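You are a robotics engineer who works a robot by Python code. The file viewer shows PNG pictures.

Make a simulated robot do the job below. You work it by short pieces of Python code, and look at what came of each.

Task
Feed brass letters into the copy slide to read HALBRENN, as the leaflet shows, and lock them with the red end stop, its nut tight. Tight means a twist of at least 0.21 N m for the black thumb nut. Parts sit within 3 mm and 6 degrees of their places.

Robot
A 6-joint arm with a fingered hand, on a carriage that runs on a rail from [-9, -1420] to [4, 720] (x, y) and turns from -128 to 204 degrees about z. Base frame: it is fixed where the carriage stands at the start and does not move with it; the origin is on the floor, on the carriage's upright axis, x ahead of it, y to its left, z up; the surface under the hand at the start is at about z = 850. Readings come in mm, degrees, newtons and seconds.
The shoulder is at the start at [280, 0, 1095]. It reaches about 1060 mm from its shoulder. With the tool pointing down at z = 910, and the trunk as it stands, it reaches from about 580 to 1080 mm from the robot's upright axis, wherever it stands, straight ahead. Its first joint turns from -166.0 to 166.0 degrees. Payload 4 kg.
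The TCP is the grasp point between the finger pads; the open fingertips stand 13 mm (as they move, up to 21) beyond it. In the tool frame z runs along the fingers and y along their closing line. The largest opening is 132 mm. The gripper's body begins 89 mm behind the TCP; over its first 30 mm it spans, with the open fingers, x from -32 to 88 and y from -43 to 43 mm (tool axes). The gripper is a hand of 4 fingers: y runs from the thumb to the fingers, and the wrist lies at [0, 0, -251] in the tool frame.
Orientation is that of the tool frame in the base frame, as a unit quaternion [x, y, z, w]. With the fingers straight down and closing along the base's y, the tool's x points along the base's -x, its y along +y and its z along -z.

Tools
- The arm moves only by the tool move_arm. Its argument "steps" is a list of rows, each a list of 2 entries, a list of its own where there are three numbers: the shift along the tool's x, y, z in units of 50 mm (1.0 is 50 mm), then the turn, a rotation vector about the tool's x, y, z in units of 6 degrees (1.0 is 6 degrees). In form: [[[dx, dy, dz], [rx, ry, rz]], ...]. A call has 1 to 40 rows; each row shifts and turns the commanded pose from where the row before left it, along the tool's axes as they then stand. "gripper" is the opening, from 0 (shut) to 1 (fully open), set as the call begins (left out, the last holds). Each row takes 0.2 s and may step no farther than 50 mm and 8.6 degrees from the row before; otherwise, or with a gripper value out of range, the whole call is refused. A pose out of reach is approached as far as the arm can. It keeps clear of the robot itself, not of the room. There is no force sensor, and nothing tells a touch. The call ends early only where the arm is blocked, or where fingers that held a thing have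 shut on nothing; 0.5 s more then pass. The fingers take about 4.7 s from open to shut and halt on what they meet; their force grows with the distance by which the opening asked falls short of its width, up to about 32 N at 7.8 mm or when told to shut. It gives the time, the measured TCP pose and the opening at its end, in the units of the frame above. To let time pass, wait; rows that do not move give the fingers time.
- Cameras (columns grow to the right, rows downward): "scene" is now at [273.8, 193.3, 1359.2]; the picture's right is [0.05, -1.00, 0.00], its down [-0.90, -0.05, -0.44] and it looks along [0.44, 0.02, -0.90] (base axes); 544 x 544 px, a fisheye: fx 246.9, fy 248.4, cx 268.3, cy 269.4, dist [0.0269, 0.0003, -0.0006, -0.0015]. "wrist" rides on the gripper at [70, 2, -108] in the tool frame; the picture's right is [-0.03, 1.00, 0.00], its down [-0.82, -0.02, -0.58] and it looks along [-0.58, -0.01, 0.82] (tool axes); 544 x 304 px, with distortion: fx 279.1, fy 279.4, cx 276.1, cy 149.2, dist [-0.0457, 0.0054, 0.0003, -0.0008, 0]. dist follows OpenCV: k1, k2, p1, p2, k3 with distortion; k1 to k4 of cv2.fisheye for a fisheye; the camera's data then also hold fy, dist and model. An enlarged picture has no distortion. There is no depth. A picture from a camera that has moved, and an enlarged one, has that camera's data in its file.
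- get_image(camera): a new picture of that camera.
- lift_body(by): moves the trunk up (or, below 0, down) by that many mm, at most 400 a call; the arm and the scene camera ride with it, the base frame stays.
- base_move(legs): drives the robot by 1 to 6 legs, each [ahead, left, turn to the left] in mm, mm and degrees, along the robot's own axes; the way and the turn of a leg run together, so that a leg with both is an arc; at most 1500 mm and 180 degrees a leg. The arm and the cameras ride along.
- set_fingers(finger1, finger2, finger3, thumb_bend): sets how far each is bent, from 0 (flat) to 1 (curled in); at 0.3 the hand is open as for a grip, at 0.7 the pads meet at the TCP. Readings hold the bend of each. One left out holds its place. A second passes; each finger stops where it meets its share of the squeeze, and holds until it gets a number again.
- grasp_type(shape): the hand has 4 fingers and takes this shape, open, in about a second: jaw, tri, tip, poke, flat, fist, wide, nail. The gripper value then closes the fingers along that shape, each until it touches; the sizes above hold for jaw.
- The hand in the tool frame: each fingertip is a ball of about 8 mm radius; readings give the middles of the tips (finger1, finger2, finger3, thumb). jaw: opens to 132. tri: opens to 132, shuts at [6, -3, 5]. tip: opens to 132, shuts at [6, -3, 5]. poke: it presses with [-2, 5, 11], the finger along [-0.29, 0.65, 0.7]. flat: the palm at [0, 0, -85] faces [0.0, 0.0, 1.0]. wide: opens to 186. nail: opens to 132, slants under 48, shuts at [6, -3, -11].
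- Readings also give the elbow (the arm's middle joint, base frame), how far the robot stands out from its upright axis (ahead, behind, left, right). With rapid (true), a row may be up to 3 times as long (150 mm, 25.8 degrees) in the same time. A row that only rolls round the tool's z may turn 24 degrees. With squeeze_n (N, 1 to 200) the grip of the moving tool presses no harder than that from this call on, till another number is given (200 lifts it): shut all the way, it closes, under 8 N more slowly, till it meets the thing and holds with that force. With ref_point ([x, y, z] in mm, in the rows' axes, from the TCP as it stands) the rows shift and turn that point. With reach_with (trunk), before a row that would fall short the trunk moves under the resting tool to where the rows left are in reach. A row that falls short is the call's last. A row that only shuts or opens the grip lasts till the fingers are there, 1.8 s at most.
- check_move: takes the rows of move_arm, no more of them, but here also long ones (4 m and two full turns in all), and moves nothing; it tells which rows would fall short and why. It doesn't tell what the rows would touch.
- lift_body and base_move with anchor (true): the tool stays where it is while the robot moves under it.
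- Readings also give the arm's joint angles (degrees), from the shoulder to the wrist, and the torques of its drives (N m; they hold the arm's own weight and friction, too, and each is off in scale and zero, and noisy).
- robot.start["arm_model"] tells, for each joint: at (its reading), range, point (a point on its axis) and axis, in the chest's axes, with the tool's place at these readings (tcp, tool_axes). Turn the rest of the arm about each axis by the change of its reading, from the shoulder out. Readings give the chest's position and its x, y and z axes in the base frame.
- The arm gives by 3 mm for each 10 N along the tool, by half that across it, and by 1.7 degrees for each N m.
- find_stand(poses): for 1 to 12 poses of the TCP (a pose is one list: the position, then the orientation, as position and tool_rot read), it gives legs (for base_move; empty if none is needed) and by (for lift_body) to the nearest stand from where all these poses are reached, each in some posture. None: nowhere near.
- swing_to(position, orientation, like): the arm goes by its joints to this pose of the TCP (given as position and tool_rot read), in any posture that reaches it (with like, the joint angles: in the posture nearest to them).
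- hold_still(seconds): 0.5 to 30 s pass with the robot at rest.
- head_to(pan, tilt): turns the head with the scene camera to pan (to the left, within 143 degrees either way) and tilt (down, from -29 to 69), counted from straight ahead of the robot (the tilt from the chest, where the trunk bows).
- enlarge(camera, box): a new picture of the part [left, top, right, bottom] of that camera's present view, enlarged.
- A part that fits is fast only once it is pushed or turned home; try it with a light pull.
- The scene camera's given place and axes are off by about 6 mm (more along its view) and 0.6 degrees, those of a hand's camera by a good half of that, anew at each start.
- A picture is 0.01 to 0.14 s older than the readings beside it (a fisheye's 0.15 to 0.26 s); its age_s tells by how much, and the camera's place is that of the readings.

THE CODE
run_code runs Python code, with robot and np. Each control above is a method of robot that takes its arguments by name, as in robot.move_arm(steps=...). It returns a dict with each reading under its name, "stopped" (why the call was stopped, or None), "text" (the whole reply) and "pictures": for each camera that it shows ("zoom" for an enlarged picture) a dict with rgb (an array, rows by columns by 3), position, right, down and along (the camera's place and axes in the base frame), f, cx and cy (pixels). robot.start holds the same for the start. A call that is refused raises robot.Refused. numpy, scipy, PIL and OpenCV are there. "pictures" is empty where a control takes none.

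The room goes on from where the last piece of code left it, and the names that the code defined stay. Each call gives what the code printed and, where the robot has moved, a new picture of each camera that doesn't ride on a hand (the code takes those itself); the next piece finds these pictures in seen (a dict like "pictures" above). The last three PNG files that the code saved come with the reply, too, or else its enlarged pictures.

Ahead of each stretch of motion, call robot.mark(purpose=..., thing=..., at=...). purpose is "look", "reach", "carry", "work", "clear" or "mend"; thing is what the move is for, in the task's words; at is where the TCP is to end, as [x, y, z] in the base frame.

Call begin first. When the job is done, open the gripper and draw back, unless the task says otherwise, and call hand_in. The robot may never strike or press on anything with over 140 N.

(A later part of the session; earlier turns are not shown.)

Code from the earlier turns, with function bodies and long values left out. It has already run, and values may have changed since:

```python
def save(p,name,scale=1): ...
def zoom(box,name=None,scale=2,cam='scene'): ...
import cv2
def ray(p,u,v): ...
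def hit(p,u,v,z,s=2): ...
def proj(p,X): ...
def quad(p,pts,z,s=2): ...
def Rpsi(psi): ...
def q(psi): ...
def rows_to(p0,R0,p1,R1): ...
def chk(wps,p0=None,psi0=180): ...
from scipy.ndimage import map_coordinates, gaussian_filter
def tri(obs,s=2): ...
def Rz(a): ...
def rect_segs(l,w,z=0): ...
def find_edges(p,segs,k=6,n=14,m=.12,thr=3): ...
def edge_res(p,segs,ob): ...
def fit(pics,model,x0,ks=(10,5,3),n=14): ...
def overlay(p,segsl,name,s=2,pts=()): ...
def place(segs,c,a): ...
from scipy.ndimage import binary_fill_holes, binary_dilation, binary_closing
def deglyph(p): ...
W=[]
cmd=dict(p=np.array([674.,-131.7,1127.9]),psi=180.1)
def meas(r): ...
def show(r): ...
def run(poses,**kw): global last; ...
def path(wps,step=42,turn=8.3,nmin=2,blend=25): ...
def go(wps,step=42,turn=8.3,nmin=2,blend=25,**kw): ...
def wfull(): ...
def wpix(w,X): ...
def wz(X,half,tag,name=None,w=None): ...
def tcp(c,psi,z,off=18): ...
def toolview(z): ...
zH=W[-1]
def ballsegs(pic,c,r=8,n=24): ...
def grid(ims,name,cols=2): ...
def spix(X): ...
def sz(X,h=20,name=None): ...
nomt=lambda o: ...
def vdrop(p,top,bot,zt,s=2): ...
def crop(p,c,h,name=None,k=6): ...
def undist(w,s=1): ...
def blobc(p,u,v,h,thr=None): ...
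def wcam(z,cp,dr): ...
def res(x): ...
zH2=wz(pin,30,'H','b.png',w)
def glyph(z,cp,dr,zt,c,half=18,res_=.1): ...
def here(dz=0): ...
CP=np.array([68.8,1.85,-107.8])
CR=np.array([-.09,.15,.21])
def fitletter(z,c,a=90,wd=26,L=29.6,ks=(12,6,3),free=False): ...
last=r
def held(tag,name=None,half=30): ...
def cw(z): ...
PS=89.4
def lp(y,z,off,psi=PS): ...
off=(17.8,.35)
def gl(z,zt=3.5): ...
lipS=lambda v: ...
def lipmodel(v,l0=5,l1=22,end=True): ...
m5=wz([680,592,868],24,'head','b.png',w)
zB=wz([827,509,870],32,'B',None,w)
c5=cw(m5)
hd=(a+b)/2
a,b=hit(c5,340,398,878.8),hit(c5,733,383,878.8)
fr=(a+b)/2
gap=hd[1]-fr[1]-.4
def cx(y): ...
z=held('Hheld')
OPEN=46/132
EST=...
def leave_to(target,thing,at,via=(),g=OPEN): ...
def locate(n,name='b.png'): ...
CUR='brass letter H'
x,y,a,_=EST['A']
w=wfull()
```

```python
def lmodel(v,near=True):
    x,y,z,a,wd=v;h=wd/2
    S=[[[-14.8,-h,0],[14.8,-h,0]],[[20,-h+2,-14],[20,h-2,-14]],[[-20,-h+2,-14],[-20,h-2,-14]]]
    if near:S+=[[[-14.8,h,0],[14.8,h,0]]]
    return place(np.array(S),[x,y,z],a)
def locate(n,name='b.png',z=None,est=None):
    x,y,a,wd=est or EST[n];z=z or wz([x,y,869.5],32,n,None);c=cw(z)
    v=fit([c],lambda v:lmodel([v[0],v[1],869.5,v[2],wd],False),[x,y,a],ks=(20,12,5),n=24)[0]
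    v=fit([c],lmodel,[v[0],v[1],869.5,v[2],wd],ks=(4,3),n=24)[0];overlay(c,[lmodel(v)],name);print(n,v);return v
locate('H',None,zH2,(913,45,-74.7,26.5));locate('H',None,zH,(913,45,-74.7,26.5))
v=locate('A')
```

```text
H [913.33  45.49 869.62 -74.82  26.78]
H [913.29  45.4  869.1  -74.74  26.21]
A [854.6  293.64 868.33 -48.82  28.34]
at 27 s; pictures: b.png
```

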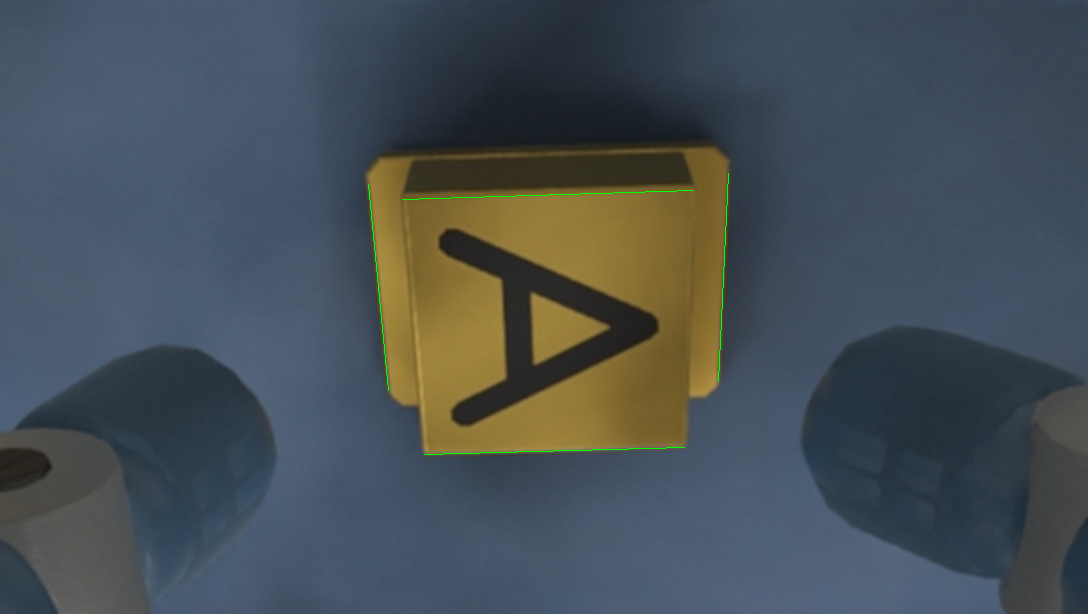

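```python
def pinch(v,b=.66):
    global GZ
    GZ=float(np.clip(v[2]+3.6,871.3,873.5))
    go([tcp(v[:2],90+v[3],885,17.7),tcp(v[:2],90+v[3],GZ,17.7)],step=16)
    global last
    last=robot.set_fingers(finger1=b,thumb_bend=b);show(last);print(last['bend'])
def inhand(n,name=None):
    z=held(n+'held');t=wcam(z,CP,CR);wd=EST[n][3]
    def mod(v):
        x,y,zz,a=v;h=wd/2
        return place(np.array([[[-h,-13,0],[-h,13,0]],[[h-7,20,14],[h-1.5,20,14]],[[h-7,-20,14],[h-1.5,-20,14]]]),[x,y,zz],a)
    v=fit([t],lambda v:mod([v[0],v[1],3.5,v[2]]),[17.7,.2,0],ks=(14,8))[0];v=fit([t],mod,[v[0],v[1],3.5,v[2]],ks=(6,3))[0]
    overlay(t,[mod(v)],name);print('in hand',v);return v
EST['H']=(0,0,0,26.4)
CUR='brass letter A';pinch(v);ih=inhand('A','b.png')
```

```text
t 28.5 stop None cmd [841.28 281.98 871.93] 41.2 err [-1.48 -1.48  0.07] [-0.34  0.24  0.15] open 46.4
  tips [[18.0, 31.2, 4.7], [-18.6, 31.9, 5.4], [-17.5, -30.8, 4.7], [18.8, -31.2, 5.1]] j7 57.3 tq [-1.6, -27.54, -0.45, -5.51, -0.05, -0.19, 0.17]
t 29.7 stop None cmd [841.28 281.98 871.93] 41.2 err [-1.38 -1.18  2.57] [-0.32 -0.12  0.15] open 25.6
  tips [[17.6, 28.1, 9.8], [-18.6, 31.9, 5.4], [-17.5, -30.8, 4.7], [18.1, -11.4, 3.9]] j7 57.4 tq [-0.52, -24.7, -0.22, -4.45, -0.21, -0.41, 0.27]
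[0.57, 0.56, 0.56, 0.65]
in hand [17.06  2.94  3.53 -4.5 ]
at 30 s; pictures: scene, b.png
```

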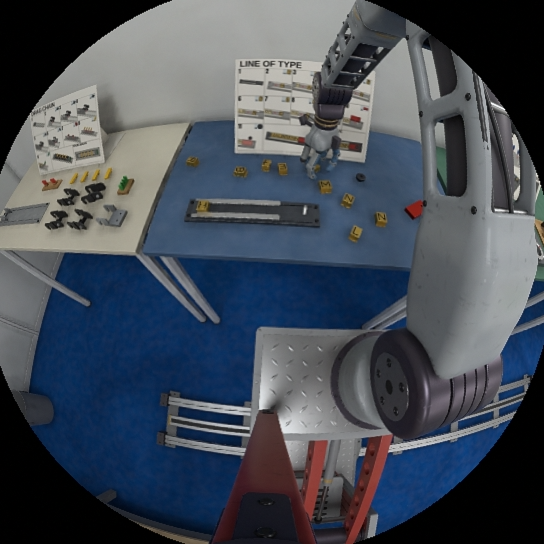

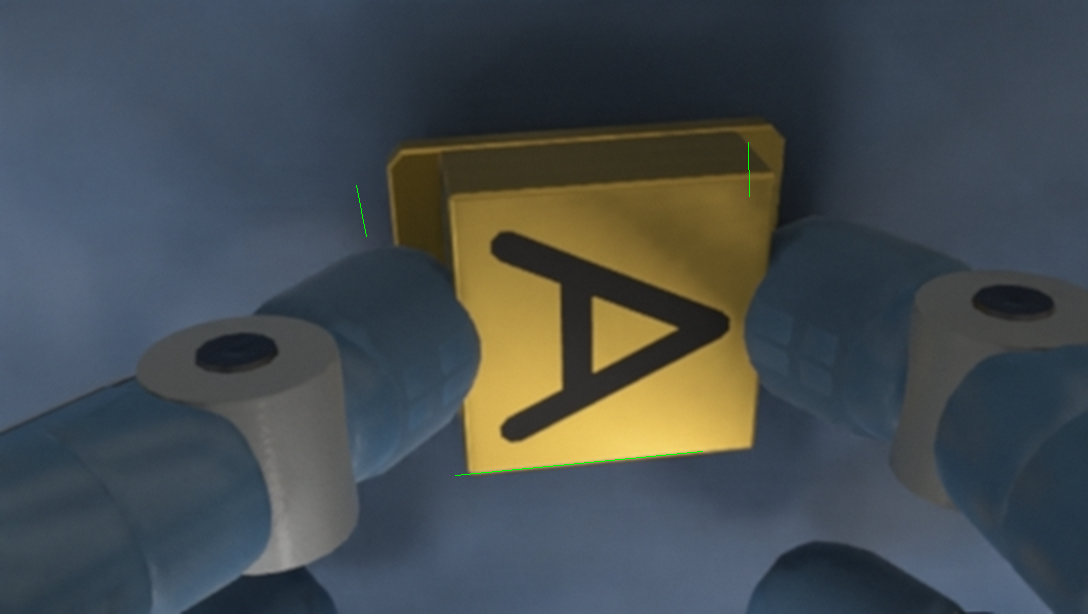

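```python
robot.mark(purpose='mend',thing='brass letter A',at=here()[:3])
run([here(),here()],gripper=50/132)
c=cmd['p']+Rpsi(cmd['psi'])@[17.3,6,0]
v=locate('A',est=(c[0],c[1],-47,28.4))
```

```text
t 31.8 stop None cmd [841.28 281.98 871.93] 41.2 err [-0.88 -1.28  0.47] [-0.12  0.32  0.15] open 50.4
  tips [[18.3, 33.3, 4.9], [-18.1, 34.4, 4.6], [-18.2, -34.0, 5.9], [17.9, -32.5, 4.0]] j7 57.3 tq [-0.42, -27.34, 0.01, -5.59, 0.14, -0.17, 0.19]
A [860.25 287.73 869.6  -48.43  28.29]
at 32 s; pictures: scene, b.png
```

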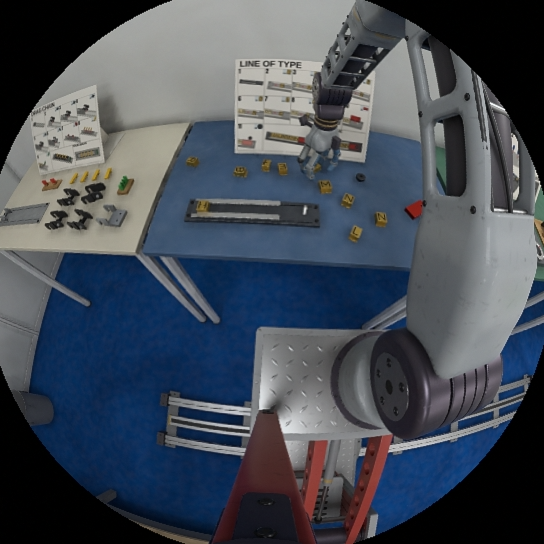

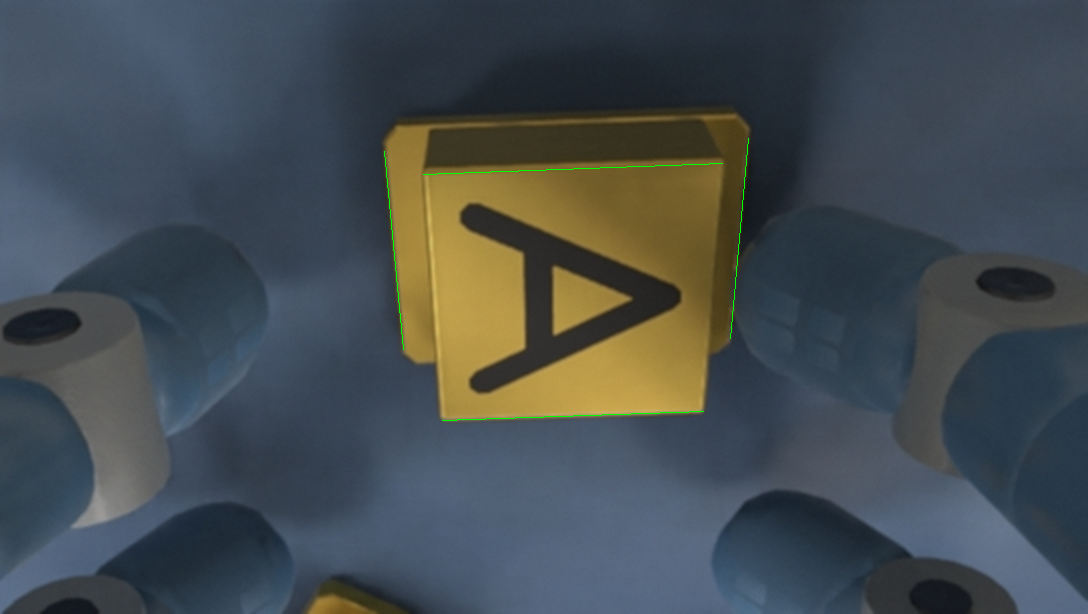

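```python
GZ=873.0
def close_letter():
    global last
    run([here()],gripper=25.5/132)
    last=robot.set_fingers(finger2=0.57,finger3=0.57);show(last)
P=tcp(v[:2],90+v[3],GZ,17.7);robot.mark(purpose='mend',thing='brass letter A',at=P[:3])
go([P],step=10,gripper=40/132)
close_letter();ih=inhand('A','b.png')
```

```text
t 32.9 stop None cmd [847.   275.99 873.  ] 41.6 err [-0.8  -0.89 -1.4 ] [-0.08  0.21 -0.24] open 39.1
  tips [[17.6, 26.3, 5.0], [-17.8, 26.2, 4.8], [-18.6, -26.2, 4.8], [18.4, -26.9, 5.0]] j7 56.7 tq [-1.57, -26.84, 0.2, -5.69, 0.03, -0.13, 0.14]
t 34.0 stop None cmd [847.   275.99 873.  ] 41.6 err [-1.1  -0.79 -1.9 ] [-0.12  0.32 -0.24] open 25.0
  tips [[17.9, 20.1, 3.8], [-17.8, 7.3, -0.6], [-17.9, -5.8, -0.3], [17.5, -19.9, 3.2]] j7 56.7 tq [-1.33, -27.43, -0.77, -5.96, 0.14, -0.09, 0.14]
t 34.9 stop None cmd [847.   275.99 873.  ] 41.6 err [-0.9  -0.79 -1.2 ] [-0.08  0.21 -0.24] open 26.1
  tips [[18.5, 20.4, 5.4], [-18.1, 30.7, 5.4], [-18.0, -29.8, 6.4], [17.3, -21.7, 5.1]] j7 56.6 tq [-0.86, -26.61, -0.3, -5.49, 0.01, -0.06, 0.07]
in hand [17.28  0.11  2.2  -0.36]
at 35 s; pictures: scene, b.png
```

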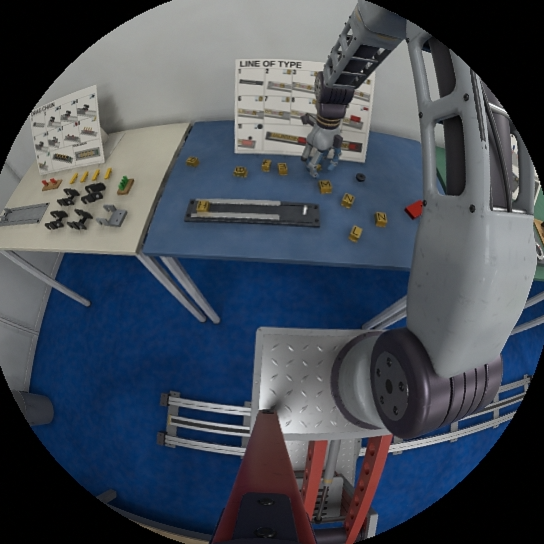

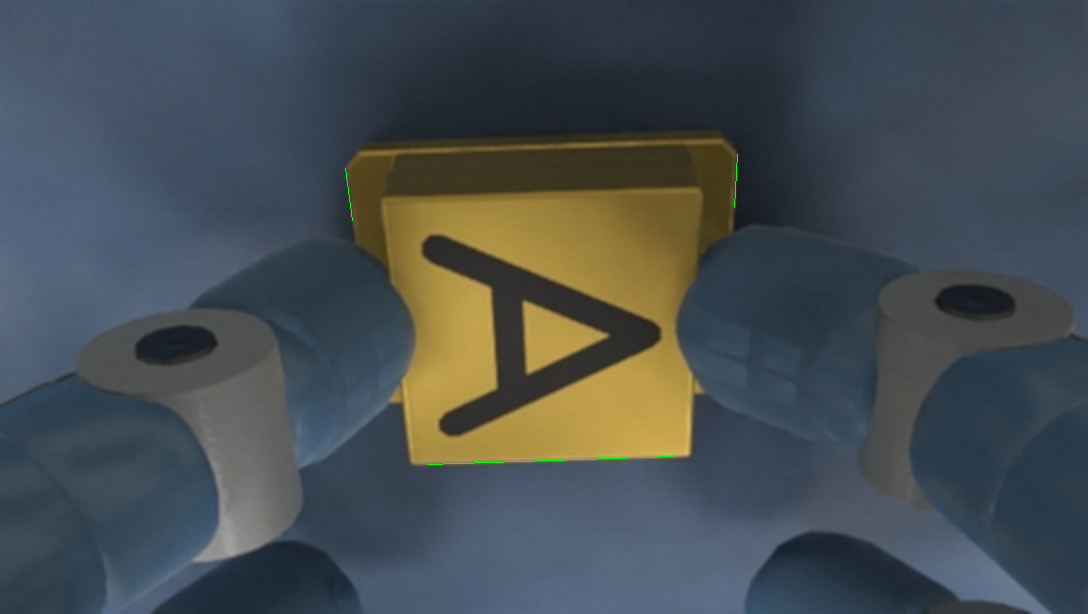

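```python
def inhand(n,name=None,z=None):
    z=z or held(n+'held');t=wcam(z,CP,CR);wd=EST[n][3]
    def mod(v):
        x,y,zz,a=v;h=wd/2
        return place(np.array([[[-h,-13,0],[-h,13,0]],[[h-6,20,14],[h-1.5,20,14]],[[h-6,-20,14],[h-1.5,-20,14]]]),[x,y,zz],a)
    v=fit([t],lambda v:mod([v[0],v[1],3.,v[2]]),[17.5,.2,0],ks=(10,6))[0];v=fit([t],mod,[v[0],v[1],3.,v[2]],ks=(5,3))[0]
    overlay(t,[mod(v)],name);print('in hand',v);return v
for z in [z for z in W if z['tag']=='Hheld'][1:7]: inhand('H',None,z)
def to_bay(n,ih,via=(),psi=PS):
    robot.mark(purpose='carry',thing=CUR,at=lp(364,882,ih)[:3])
    up=here();up[2]=918
    go([up,*via,lp(364,922,ih,psi),lp(364,884.5+ih[2]-3,ih,psi)],step=32,blend=18)
    ih=inhand(n);m=wz([680,380,868],24,'mouth');x=fit([cw(m)],lipmodel,[678.3,384.4,867.6,-.65],ks=(14,6,3))[0]
    overlay(cw(m),[lipmodel(x)],'b.png');print('lips',x,'letter',cmd['p']+Rpsi(cmd['psi'])@ih[:3]);return ih,x
ih,lx=to_bay('A',ih)
```

```text
in hand [17.77  0.23  2.86  0.05]
in hand [17.63  0.2   3.41  0.03]
in hand [17.    0.08  4.73  0.07]
in hand [17.63  0.2   3.46  0.08]
in hand [17.64  0.33  2.47  0.08]
in hand [17.63  0.33  2.49  0.08]
t 37.4 stop None cmd [677.74 346.73 883.7 ] 89.4 err [ 0.06  0.87 -2.2 ] [-0.08  0.08 -0.05] open 26.0
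  tips [[18.5, 20.4, 5.4], [-18.1, 30.7, 5.4], [-17.8, -31.2, 5.1], [17.3, -21.7, 5.1]] j7 21.4 tq [-0.77, -19.51, -0.77, -3.58, -0.02, -0.16, 0.08]
in hand [17.04  0.02  2.69 -0.16]
lips [677.27 384.86 869.68  -0.52] letter [677.94 363.76 881.02]
at 37 s; pictures: scene, b.png
```

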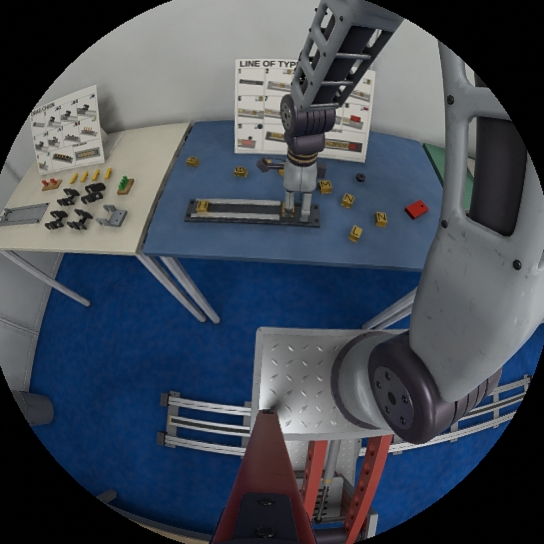

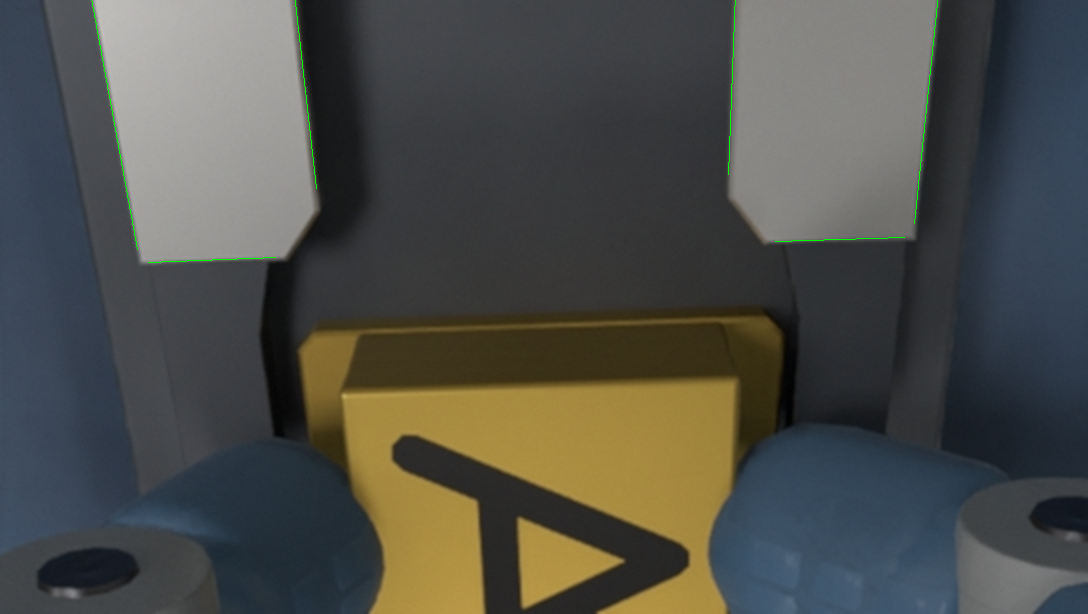

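```python
REAR=569.0
def slide_in(n,ih,lx,push=1.2):
    global REAR
    wd=EST[n][3]+.8;yc=REAR-wd/2
    h=cmd['p'][2]-ih[2]-lx[2]-11.7;z=cmd['p'][2]-max(h+.6,0);dx=lx[0]-678.25;dy=lx[1]-384.6
    assert abs(dx)<2.5 and h<5 and abs(ih[3])<2.5
    f=lambda y,zz=z:np.array(lp(y,zz,ih))+[dx,dy,0,0]
    robot.mark(purpose='work',thing=CUR,at=f(yc)[:3].tolist())
    ys=[365.5,369,374,381,390];end=yc+push
    rem=end-ys[-1]
    if rem>14:
        tail=[end-8,end-3,end];k=int(np.ceil((end-8-390)/15));ys+=list(np.linspace(390,end-8,k+1)[1:-1])+tail
    else: ys+=[end-3,end]
    run([f(y,z if y<392 else z+.4) for y in ys])
    inhand(n);wz([680,yc+12,875],26,'gap','b.png');REAR-=wd
slide_in('A',ih,lx)
```

```text
t 41.4 stop None cmd [677.44 538.73 883.87] 89.4 err [-0.14 -1.73 -1.17] [-0.08  0.08 -0.21] open 26.5
  tips [[18.6, 22.5, 4.8], [-18.1, 30.7, 5.4], [-17.8, -31.2, 5.1], [17.8, -20.4, 5.4]] j7 41.5 tq [-2.28, -25.26, -0.34, -6.2, 0.28, -0.33, 0.2]
in hand [16.62  0.62  3.   -0.26]
at 41 s; pictures: scene, b.png
```

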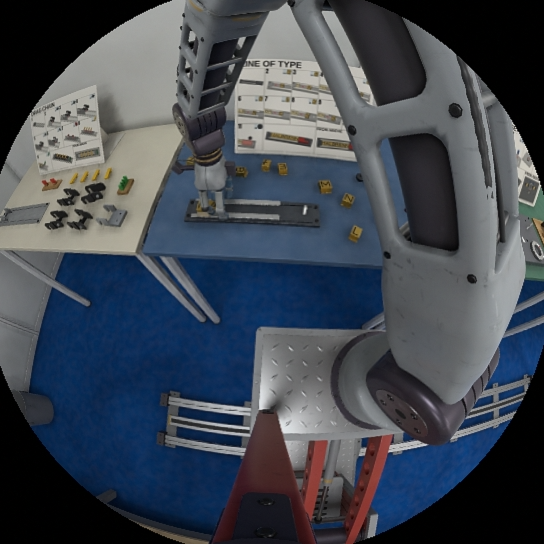

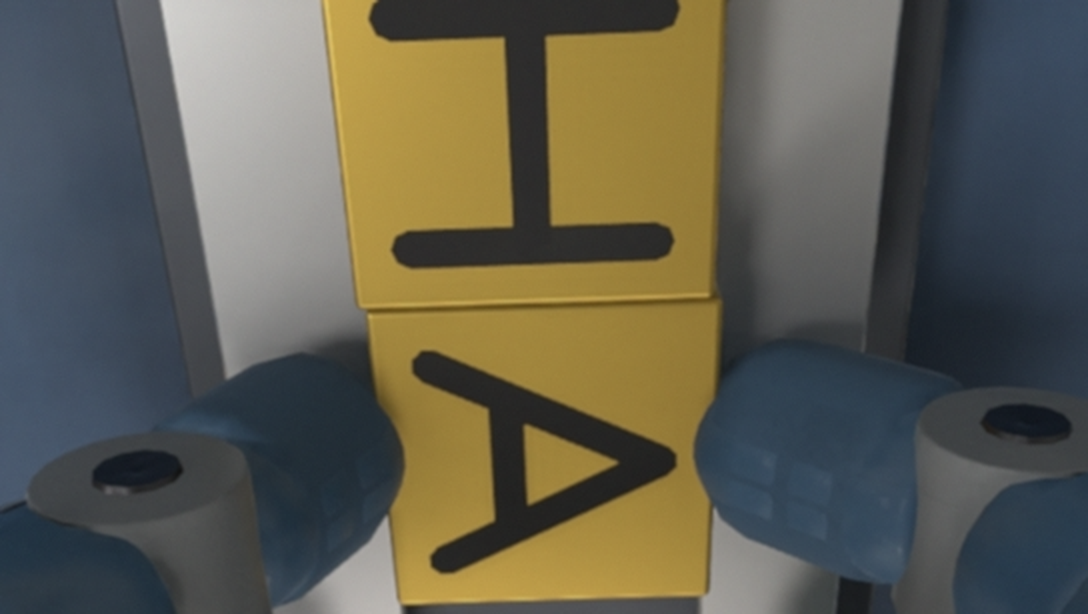

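```python
def locate(n,name='b.png',z=None,est=None):
    x,y,a,wd=est or EST[n];z=z or wz([x,y,869.5],32,n,None);c=cw(z)
    # coarse start from the brass blob
    f=gaussian_filter(z['rgb'].astype(float),(1,1,0));m=binary_fill_holes(f[...,0]-f[...,2]>8);k,l,st,ce=cv2.connectedComponentsWithStats(m.astype(np.uint8))
    i=1+st[1:,4].argmax();X=hit(c,*ce[i],861.5,1);x,y=X[:2]
    v=fit([c],lambda v:lmodel([v[0],v[1],869.5,v[2],wd],False),[x,y,a],ks=(14,8,5),n=24)[0]
    v=fit([c],lmodel,[v[0],v[1],869.5,v[2],wd],ks=(5,3),n=24)[0];overlay(c,[lmodel(v)],name);print(n,v);return v
def nxt(n,via=()):
    global CUR
    x,y,a,_=EST[n];th='brass letter '+n[0];leave_to(tcp((x,y),90+a,903),th,tcp((x,y),90+a,873)[:3],via);CUR=th
    return locate(n)
v=nxt('L');sz([680,565,870],22,'c.png');
```

```text
t 43.4 stop None cmd [677.44 538.73 905.87] 89.4 err [ 0.86 -0.53 -3.17] [ 0.    0.   -0.21] open 45.8
  tips [[17.7, 30.5, 4.0], [-18.1, 30.7, 5.4], [-17.3, -31.5, 5.9], [18.3, -30.0, 5.5]] j7 41.5 tq [-1.81, -23.42, -0.55, -5.48, -0.05, -0.09, 0.14]
t 46.0 stop None cmd [619.88 177.43 903.  ] 63.2 err [-2.98  0.27 -4.2 ] [-0.08 -0.32  0.3 ] open 45.8
  tips [[17.7, 30.5, 4.0], [-18.1, 30.7, 5.4], [-17.3, -31.5, 5.9], [18.3, -30.0, 5.5]] j7 22.7 tq [-1.55, -15.24, -0.52, -3.19, 0.01, -0.1, 0.19]
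L [630.66 190.93 872.93 -27.1   22.62]
at 46 s; pictures: scene, b.png, c.png
```

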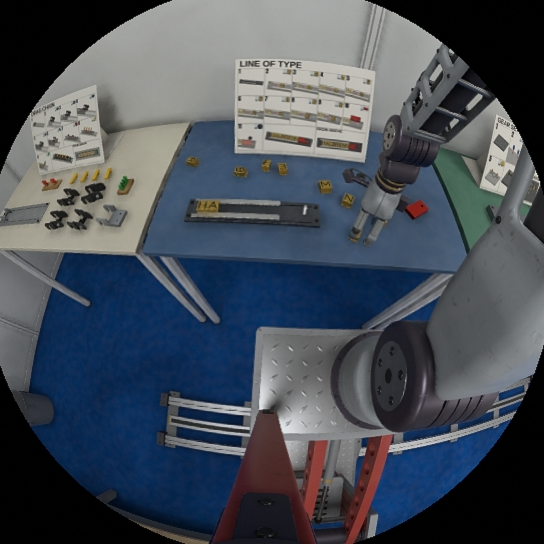

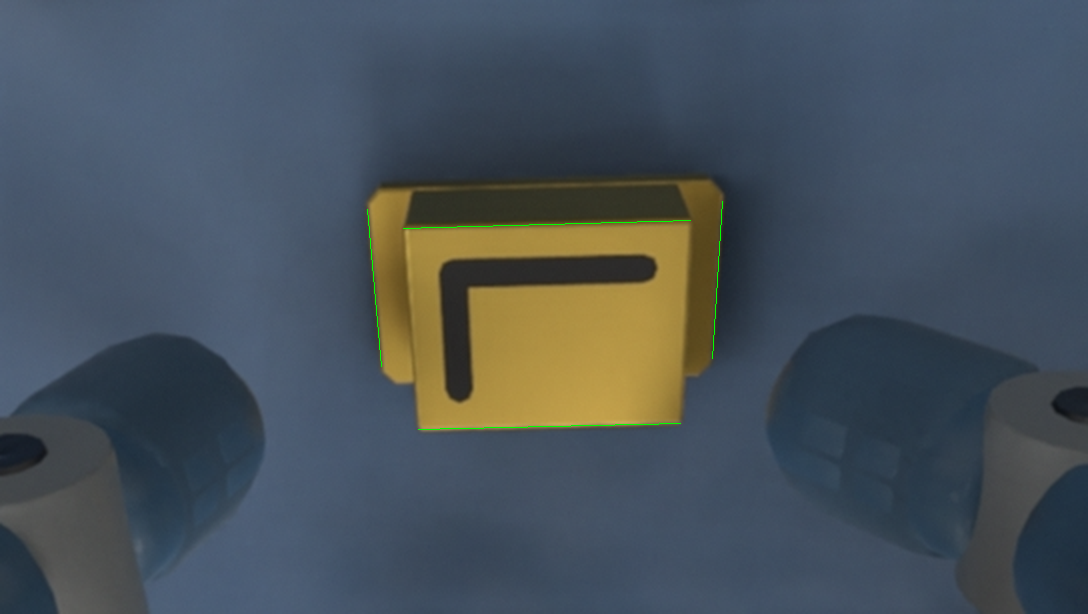

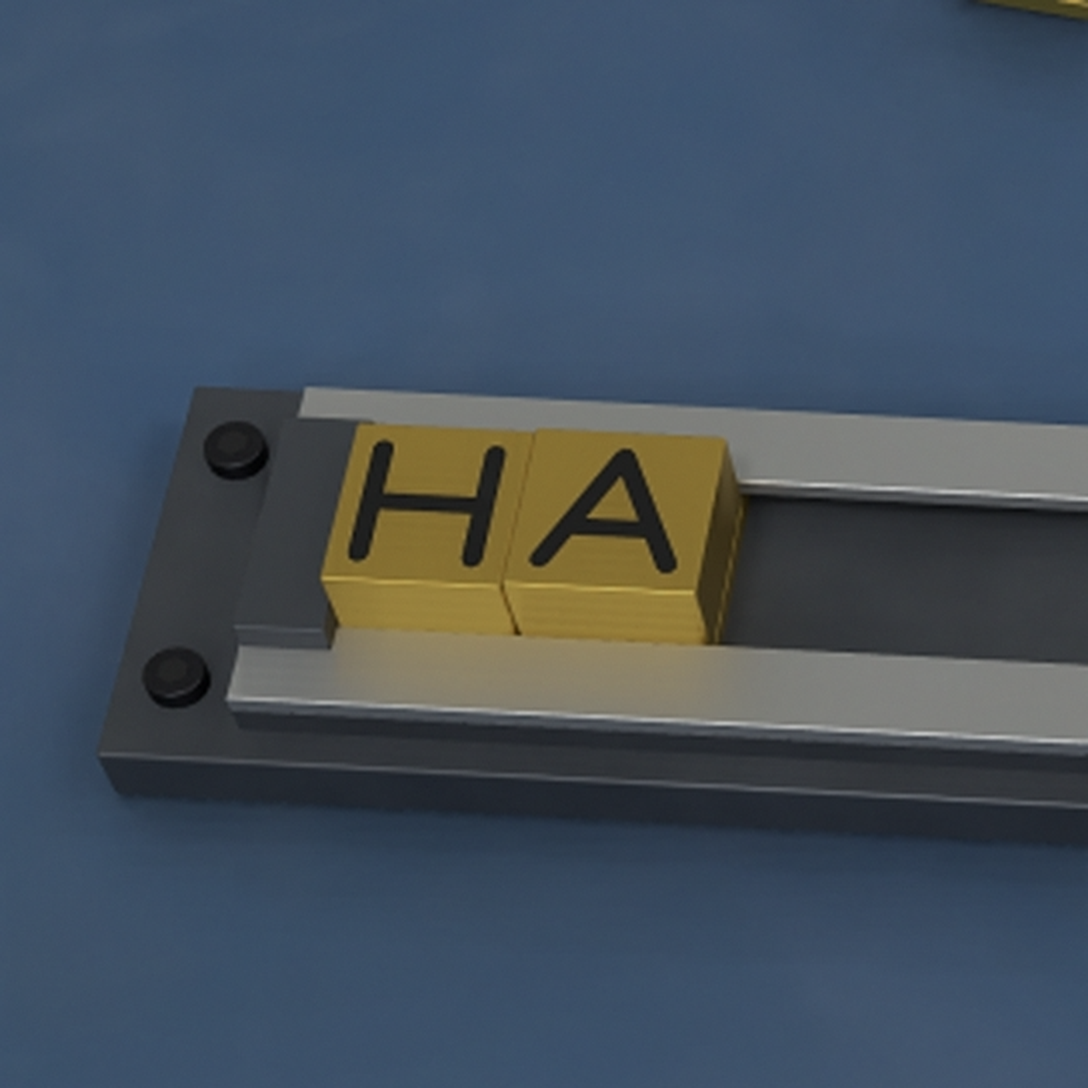

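```python
def reanchor(g=.85):
    w=wfull();e1=np.array(last['position'])-cmd['p']-[-.7,-.3,.4];e2=w['position']-Rpsi(cmd['psi'])@[70,2,-108]-cmd['p']-[-1,.2,-.5]
    d=g*(e1+e2)/2;cmd['p']=cmd['p']+d;print('  reanchor',e1,e2);return d
d=reanchor();v[:3]+=d;print(v)
def pick(n,v):
    gz=v[2]+4.0;assert 870.5<gz<875.5
    go([tcp(v[:2],90+v[3],885,17.7),tcp(v[:2],90+v[3],gz,17.7)],step=16,gripper=39/132)
    close_letter();ih=inhand(n,'a.png');reanchor(.5)
    assert 24<last['opening']<28.5 and abs(ih[0]-17.6)<3 and abs(ih[1])<2 and 1.3<ih[2]<5.5 and abs(ih[3])<2
    return ih
EST['L']=(*EST['L'][:3],22.5)
ih=pick('L',v);ih,lx=to_bay('L',ih)
```

```text
reanchor [-2.28  0.57 -4.6 ] [-3.53  0.39 -3.3 ]
[628.19 191.33 869.57 -27.1   22.62]
t 47.3 stop None cmd [620.13 175.57 873.57] 62.9 err [ 2.07 -1.07  0.73] [-0.08  0.35  0.19] open 39.0
  tips [[18.2, 26.8, 5.3], [-18.2, 26.8, 5.1], [-18.1, -27.3, 4.3], [17.3, -26.5, 5.2]] j7 23.2 tq [-0.75, -17.4, -0.45, -3.09, 0.06, -0.23, 0.06]
t 48.6 stop None cmd [620.13 175.57 873.57] 62.9 err [ 1.97 -0.57  4.93] [0.2  0.12 0.19] open 20.8
  tips [[17.9, 13.5, 3.2], [-17.7, 7.3, 1.6], [-17.6, -7.2, -0.2], [17.9, -16.2, 3.8]] j7 22.4 tq [-0.31, -14.82, -0.51, -2.43, 0.04, -0.15, 0.06]
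t 49.5 stop None cmd [620.13 175.57 873.57] 62.9 err [ 1.87 -0.47  4.63] [0.2  0.12 0.19] open 15.8
  tips [[17.9, 13.5, 3.2], [-18.8, 31.2, 4.5], [-18.2, -31.1, 5.1], [18.1, -16.9, 2.8]] j7 22.4 tq [-0.98, -14.43, 0.05, -2.29, 0.03, -0.16, 0.09]
in hand [17.49  0.48  2.98  3.09]
  reanchor [ 2.57 -0.17  4.23] [ 2.9  -0.78  4.43]
Traceback (most recent call last):
  File "code38", line 13, in <module>
    ih=pick('L',v);ih,lx=to_bay('L',ih)
  File "code38", line 10, in pick
    assert 24<last['opening']<28.5 and abs(ih[0]-17.6)<3 and abs(ih[1])<2 and 1.3<ih[2]<5.5 and abs(ih[3])<2
           ^^^^^^^^^^^^^^^^^^^^^^^^^^^^^^^^^^^^^^^^^^^^^^^^^^^^^^^^^^^^^^^^^^^^^^^^^^^^^^^^^^^^^^^^^^^^^^^^^
AssertionError
at 50 s; pictures: scene, a.png
```

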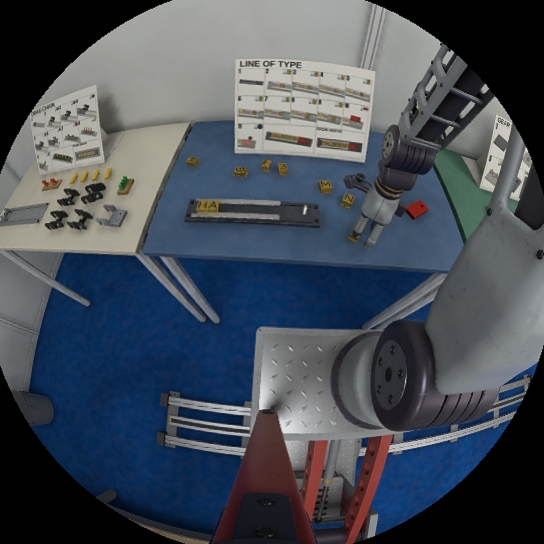

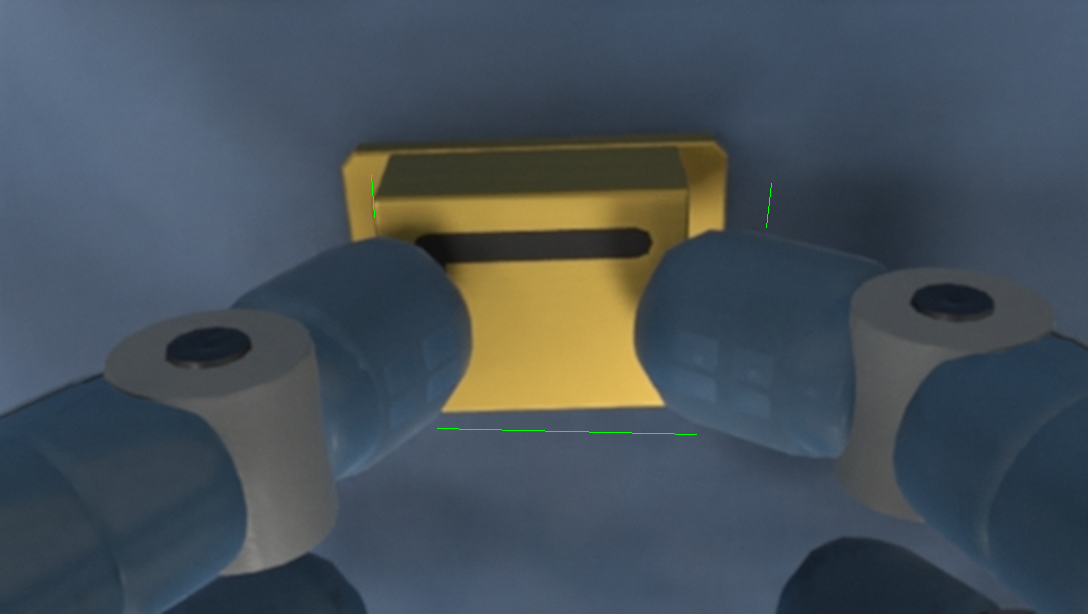

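```python
cmd['p'][2]-=2.15
robot.mark(purpose='mend',thing='brass letter L',at=here()[:3])
run([here()],gripper=42/132)
v=locate('L',est=(627,191,-27,22.5));reanchor(0);print(Rpsi(cmd['psi']).T@(v[:3]-cmd['p']))
```

```text
t 51.0 stop None cmd [621.49 175.34 873.58] 62.9 err [-1.39 -0.04  1.52] [0.08 0.32 0.03] open 39.8
  tips [[17.5, 18.7, 3.0], [-18.2, 31.5, 4.2], [-18.1, -31.9, 4.8], [18.1, -25.8, 5.5]] j7 23.0 tq [-1.62, -16.65, -0.87, -2.54, 0.02, -0.19, 0.19]
L [627.02 192.12 867.4  -27.31  22.6 ]
  reanchor [-0.69  0.26  1.12] [1.03 0.16 1.82]
[17.45 -2.73  6.19]
at 51 s; pictures: scene, b.png
```

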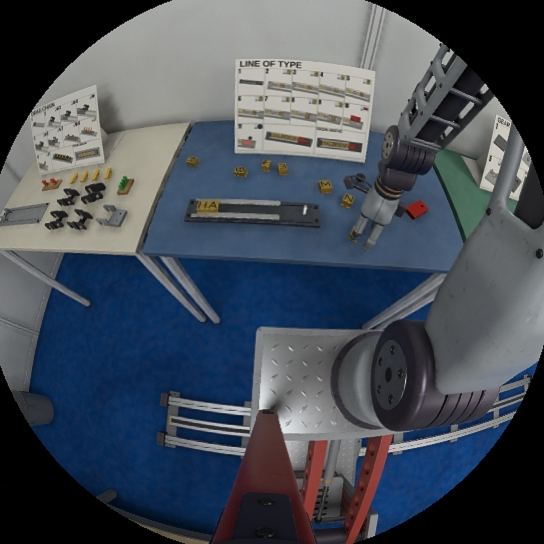

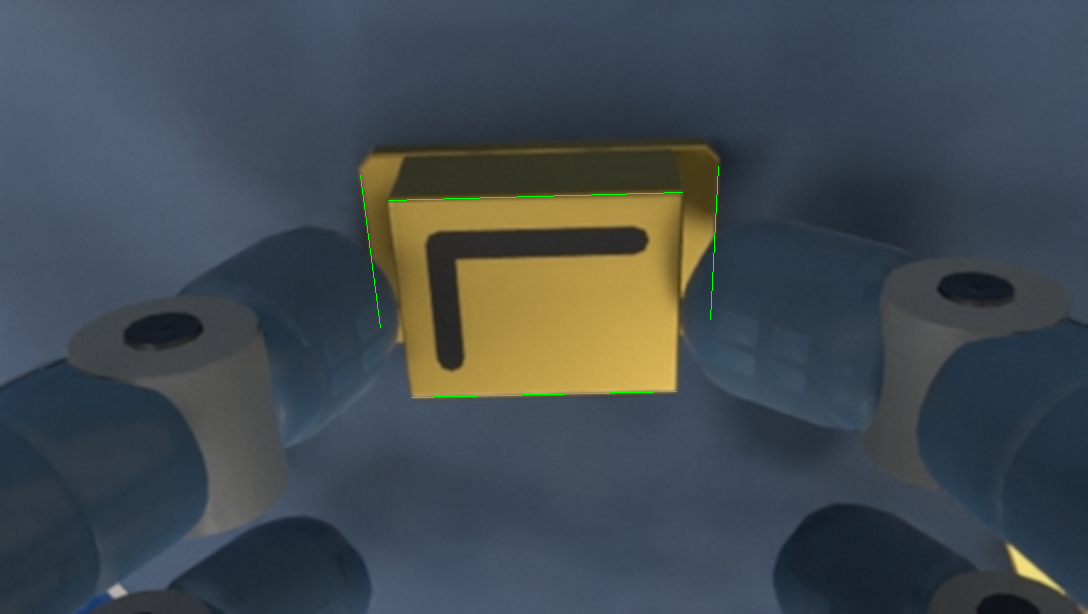

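```python
P=tcp(v[:2],90+v[3],cmd['p'][2],17.6)
run([P],gripper=50/132)
v=locate('L',est=(627,191,-27,22.5));reanchor(0);print(Rpsi(cmd['psi']).T@(v[:3]-cmd['p']),last['bend'])
```

```text
t 51.7 stop None cmd [618.94 176.48 873.58] 62.7 err [-0.04  0.02  2.32] [0.08 0.31 0.24] open 48.5
  tips [[17.7, 31.4, 4.3], [-18.1, 32.7, 5.3], [-18.1, -31.9, 4.8], [17.9, -31.3, 5.7]] j7 23.3 tq [-1.12, -16.41, -0.33, -3.2, 0.08, -0.06, 0.12]
L [626.55 192.01 866.87 -27.47  22.36]
  reanchor [0.66 0.32 1.92] [ 2.47 -0.06  1.52]
[17.29 -0.37  6.71] [0.55, 0.55, 0.55, 0.55]
at 52 s; pictures: scene, b.png
```

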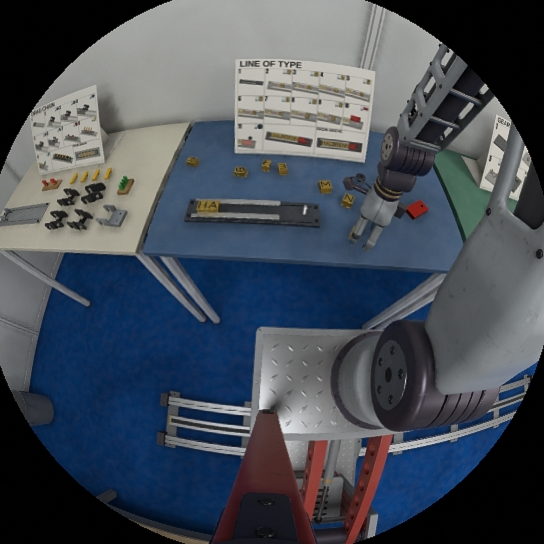

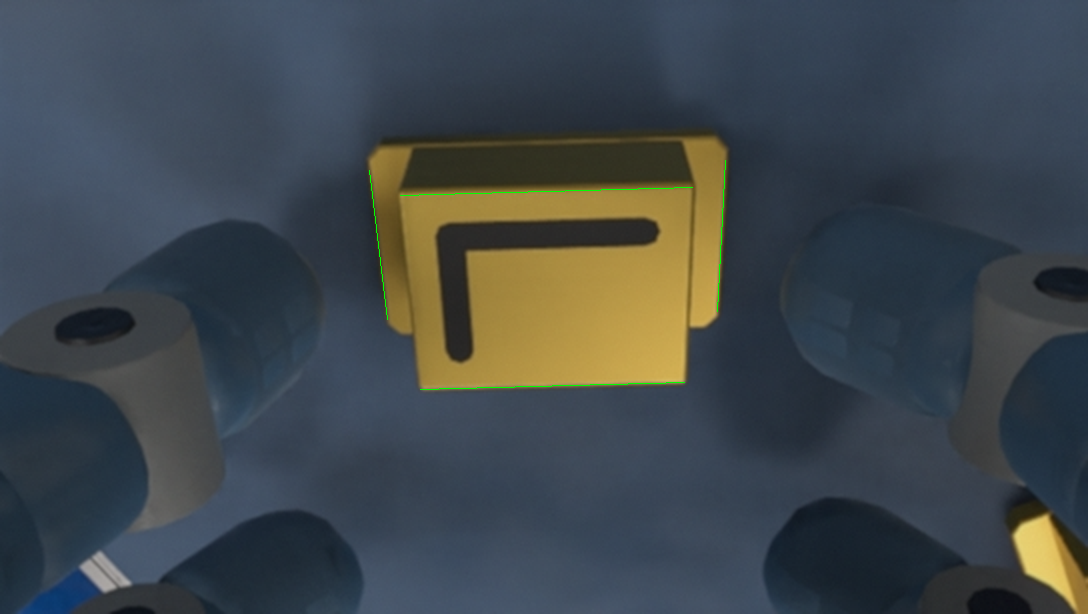

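```python
def settle_on(n,v,maxit=2):
    for i in range(maxit+1):
        v=locate(n,est=(v[0],v[1],v[3],EST[n][3]));t=Rpsi(cmd['psi']).T@(v[:3]-cmd['p']);print('  tool',t)
        if abs(t[0]-17.6)<1.8 and abs(t[1])<1.5 and 1.4<t[2]<3.4: return v
        if i<maxit: run([tcp(v[:2],90+v[3],v[2]+2.4,17.6)])
    raise RuntimeError('not settled')
def close_letter():
    global last
    run([here()],gripper=25.5/132,squeeze_n=16)
    assert last['opening']>23
    last=robot.set_fingers(finger2=0.57,finger3=0.57);show(last)
run([here(-4.4)],gripper=39/132)
v=settle_on('L',v);close_letter();ih=inhand('L','a.png');reanchor(.7)
```

```text
t 52.4 stop None cmd [618.94 176.48 869.18] 62.7 err [ 0.36 -0.48  1.62] [ 0.02 -0.26 -0.17] open 36.2
  tips [[18.4, 22.7, 3.8], [-17.8, 23.9, 3.9], [-18.9, -24.9, 3.8], [17.8, -25.2, 3.7]] j7 23.6 tq [-0.6, -17.29, 0.06, -2.12, 0.05, -0.2, 0.18]
L [625.98 192.14 866.82 -26.87  22.42]
  tool [17.14 -0.93  2.37]
t 53.5 stop None cmd [618.94 176.48 869.18] 62.7 err [ 0.06 -0.48  1.32] [-0.1  -0.06 -0.02] open 22.8
  tips [[18.0, 20.7, 4.7], [-18.0, 7.7, 0.7], [-17.8, -7.5, 1.1], [18.0, -21.2, 5.2]] j7 23.6 tq [-1.13, -17.53, -0.08, -2.54, 0.22, -0.17, 0.11]
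Traceback (most recent call last):
  File "code41", line 14, in <module>
    v=settle_on('L',v);close_letter();ih=inhand('L','a.png');reanchor(.7)
                       ~~~~~~~~~~~~^^
  File "code41", line 11, in close_letter
    assert last['opening']>23
           ^^^^^^^^^^^^^^^^^^
AssertionError
at 54 s; pictures: scene, b.png
```

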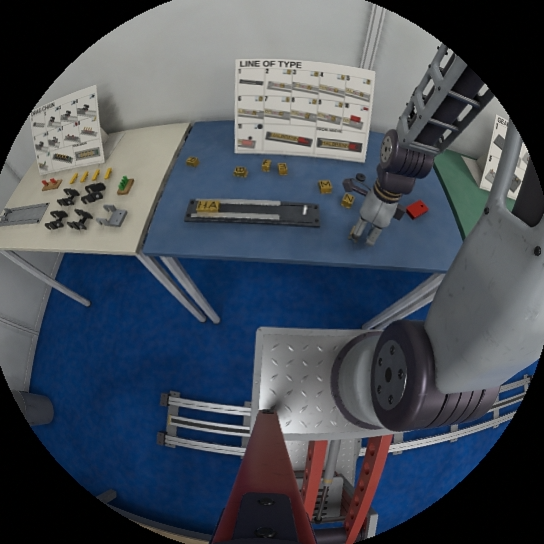

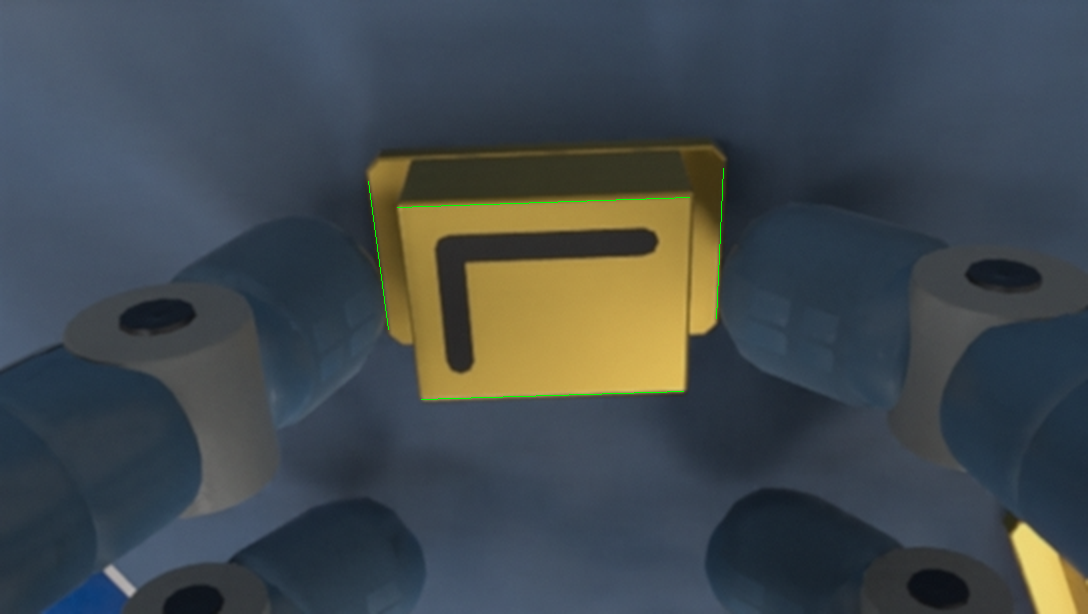

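```python
def span(): t=last['fingertips'];return t[0][1]-t[3][1]
def close_letter():
    global last
    run([here()],gripper=25.5/132,squeeze_n=16)
    assert span()>38.5
    last=robot.set_fingers(finger2=0.57,finger3=0.57);show(last)
def okgrip(ih): assert 39.5<span()<44.5 and abs(ih[0]-17.6)<3 and abs(ih[1])<2.2 and .8<ih[2]<5 and abs(ih[3])<2
last=robot.set_fingers(finger2=0.57,finger3=0.57);show(last)
ih=inhand('L','a.png');reanchor(.7);okgrip(ih)
ih,lx=to_bay('L',ih)
```

```text
t 54.6 stop None cmd [618.94 176.48 869.18] 62.7 err [-0.04 -0.48  1.62] [-0.1  -0.06 -0.02] open 26.8
  tips [[18.2, 20.7, 4.8], [-17.5, 29.4, 5.4], [-18.0, -30.1, 5.2], [18.5, -20.5, 5.8]] j7 23.4 tq [-0.91, -16.82, -0.58, -2.67, 0.04, -0.16, 0.2]
in hand [18.05  0.08  1.13 -0.29]
  reanchor [ 0.66 -0.18  1.22] [ 1.37 -0.06  2.32]
t 57.2 stop None cmd [677.77 345.95 882.63] 89.4 err [ 1.73 -0.75  2.77] [-0.08 -0.08 -0.05] open 26.8
  tips [[18.2, 20.7, 4.8], [-17.9, 29.8, 4.8], [-18.0, -31.6, 4.9], [18.5, -20.5, 5.8]] j7 20.9 tq [-1.39, -20.28, 0.19, -4.37, 0.12, -0.32, 0.12]
in hand [17.95  0.27  1.69  0.39]
lips [678.23 386.85 873.01  -0.59] letter [678.23 363.9  880.94]
at 57 s; pictures: scene, a.png, b.png
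```

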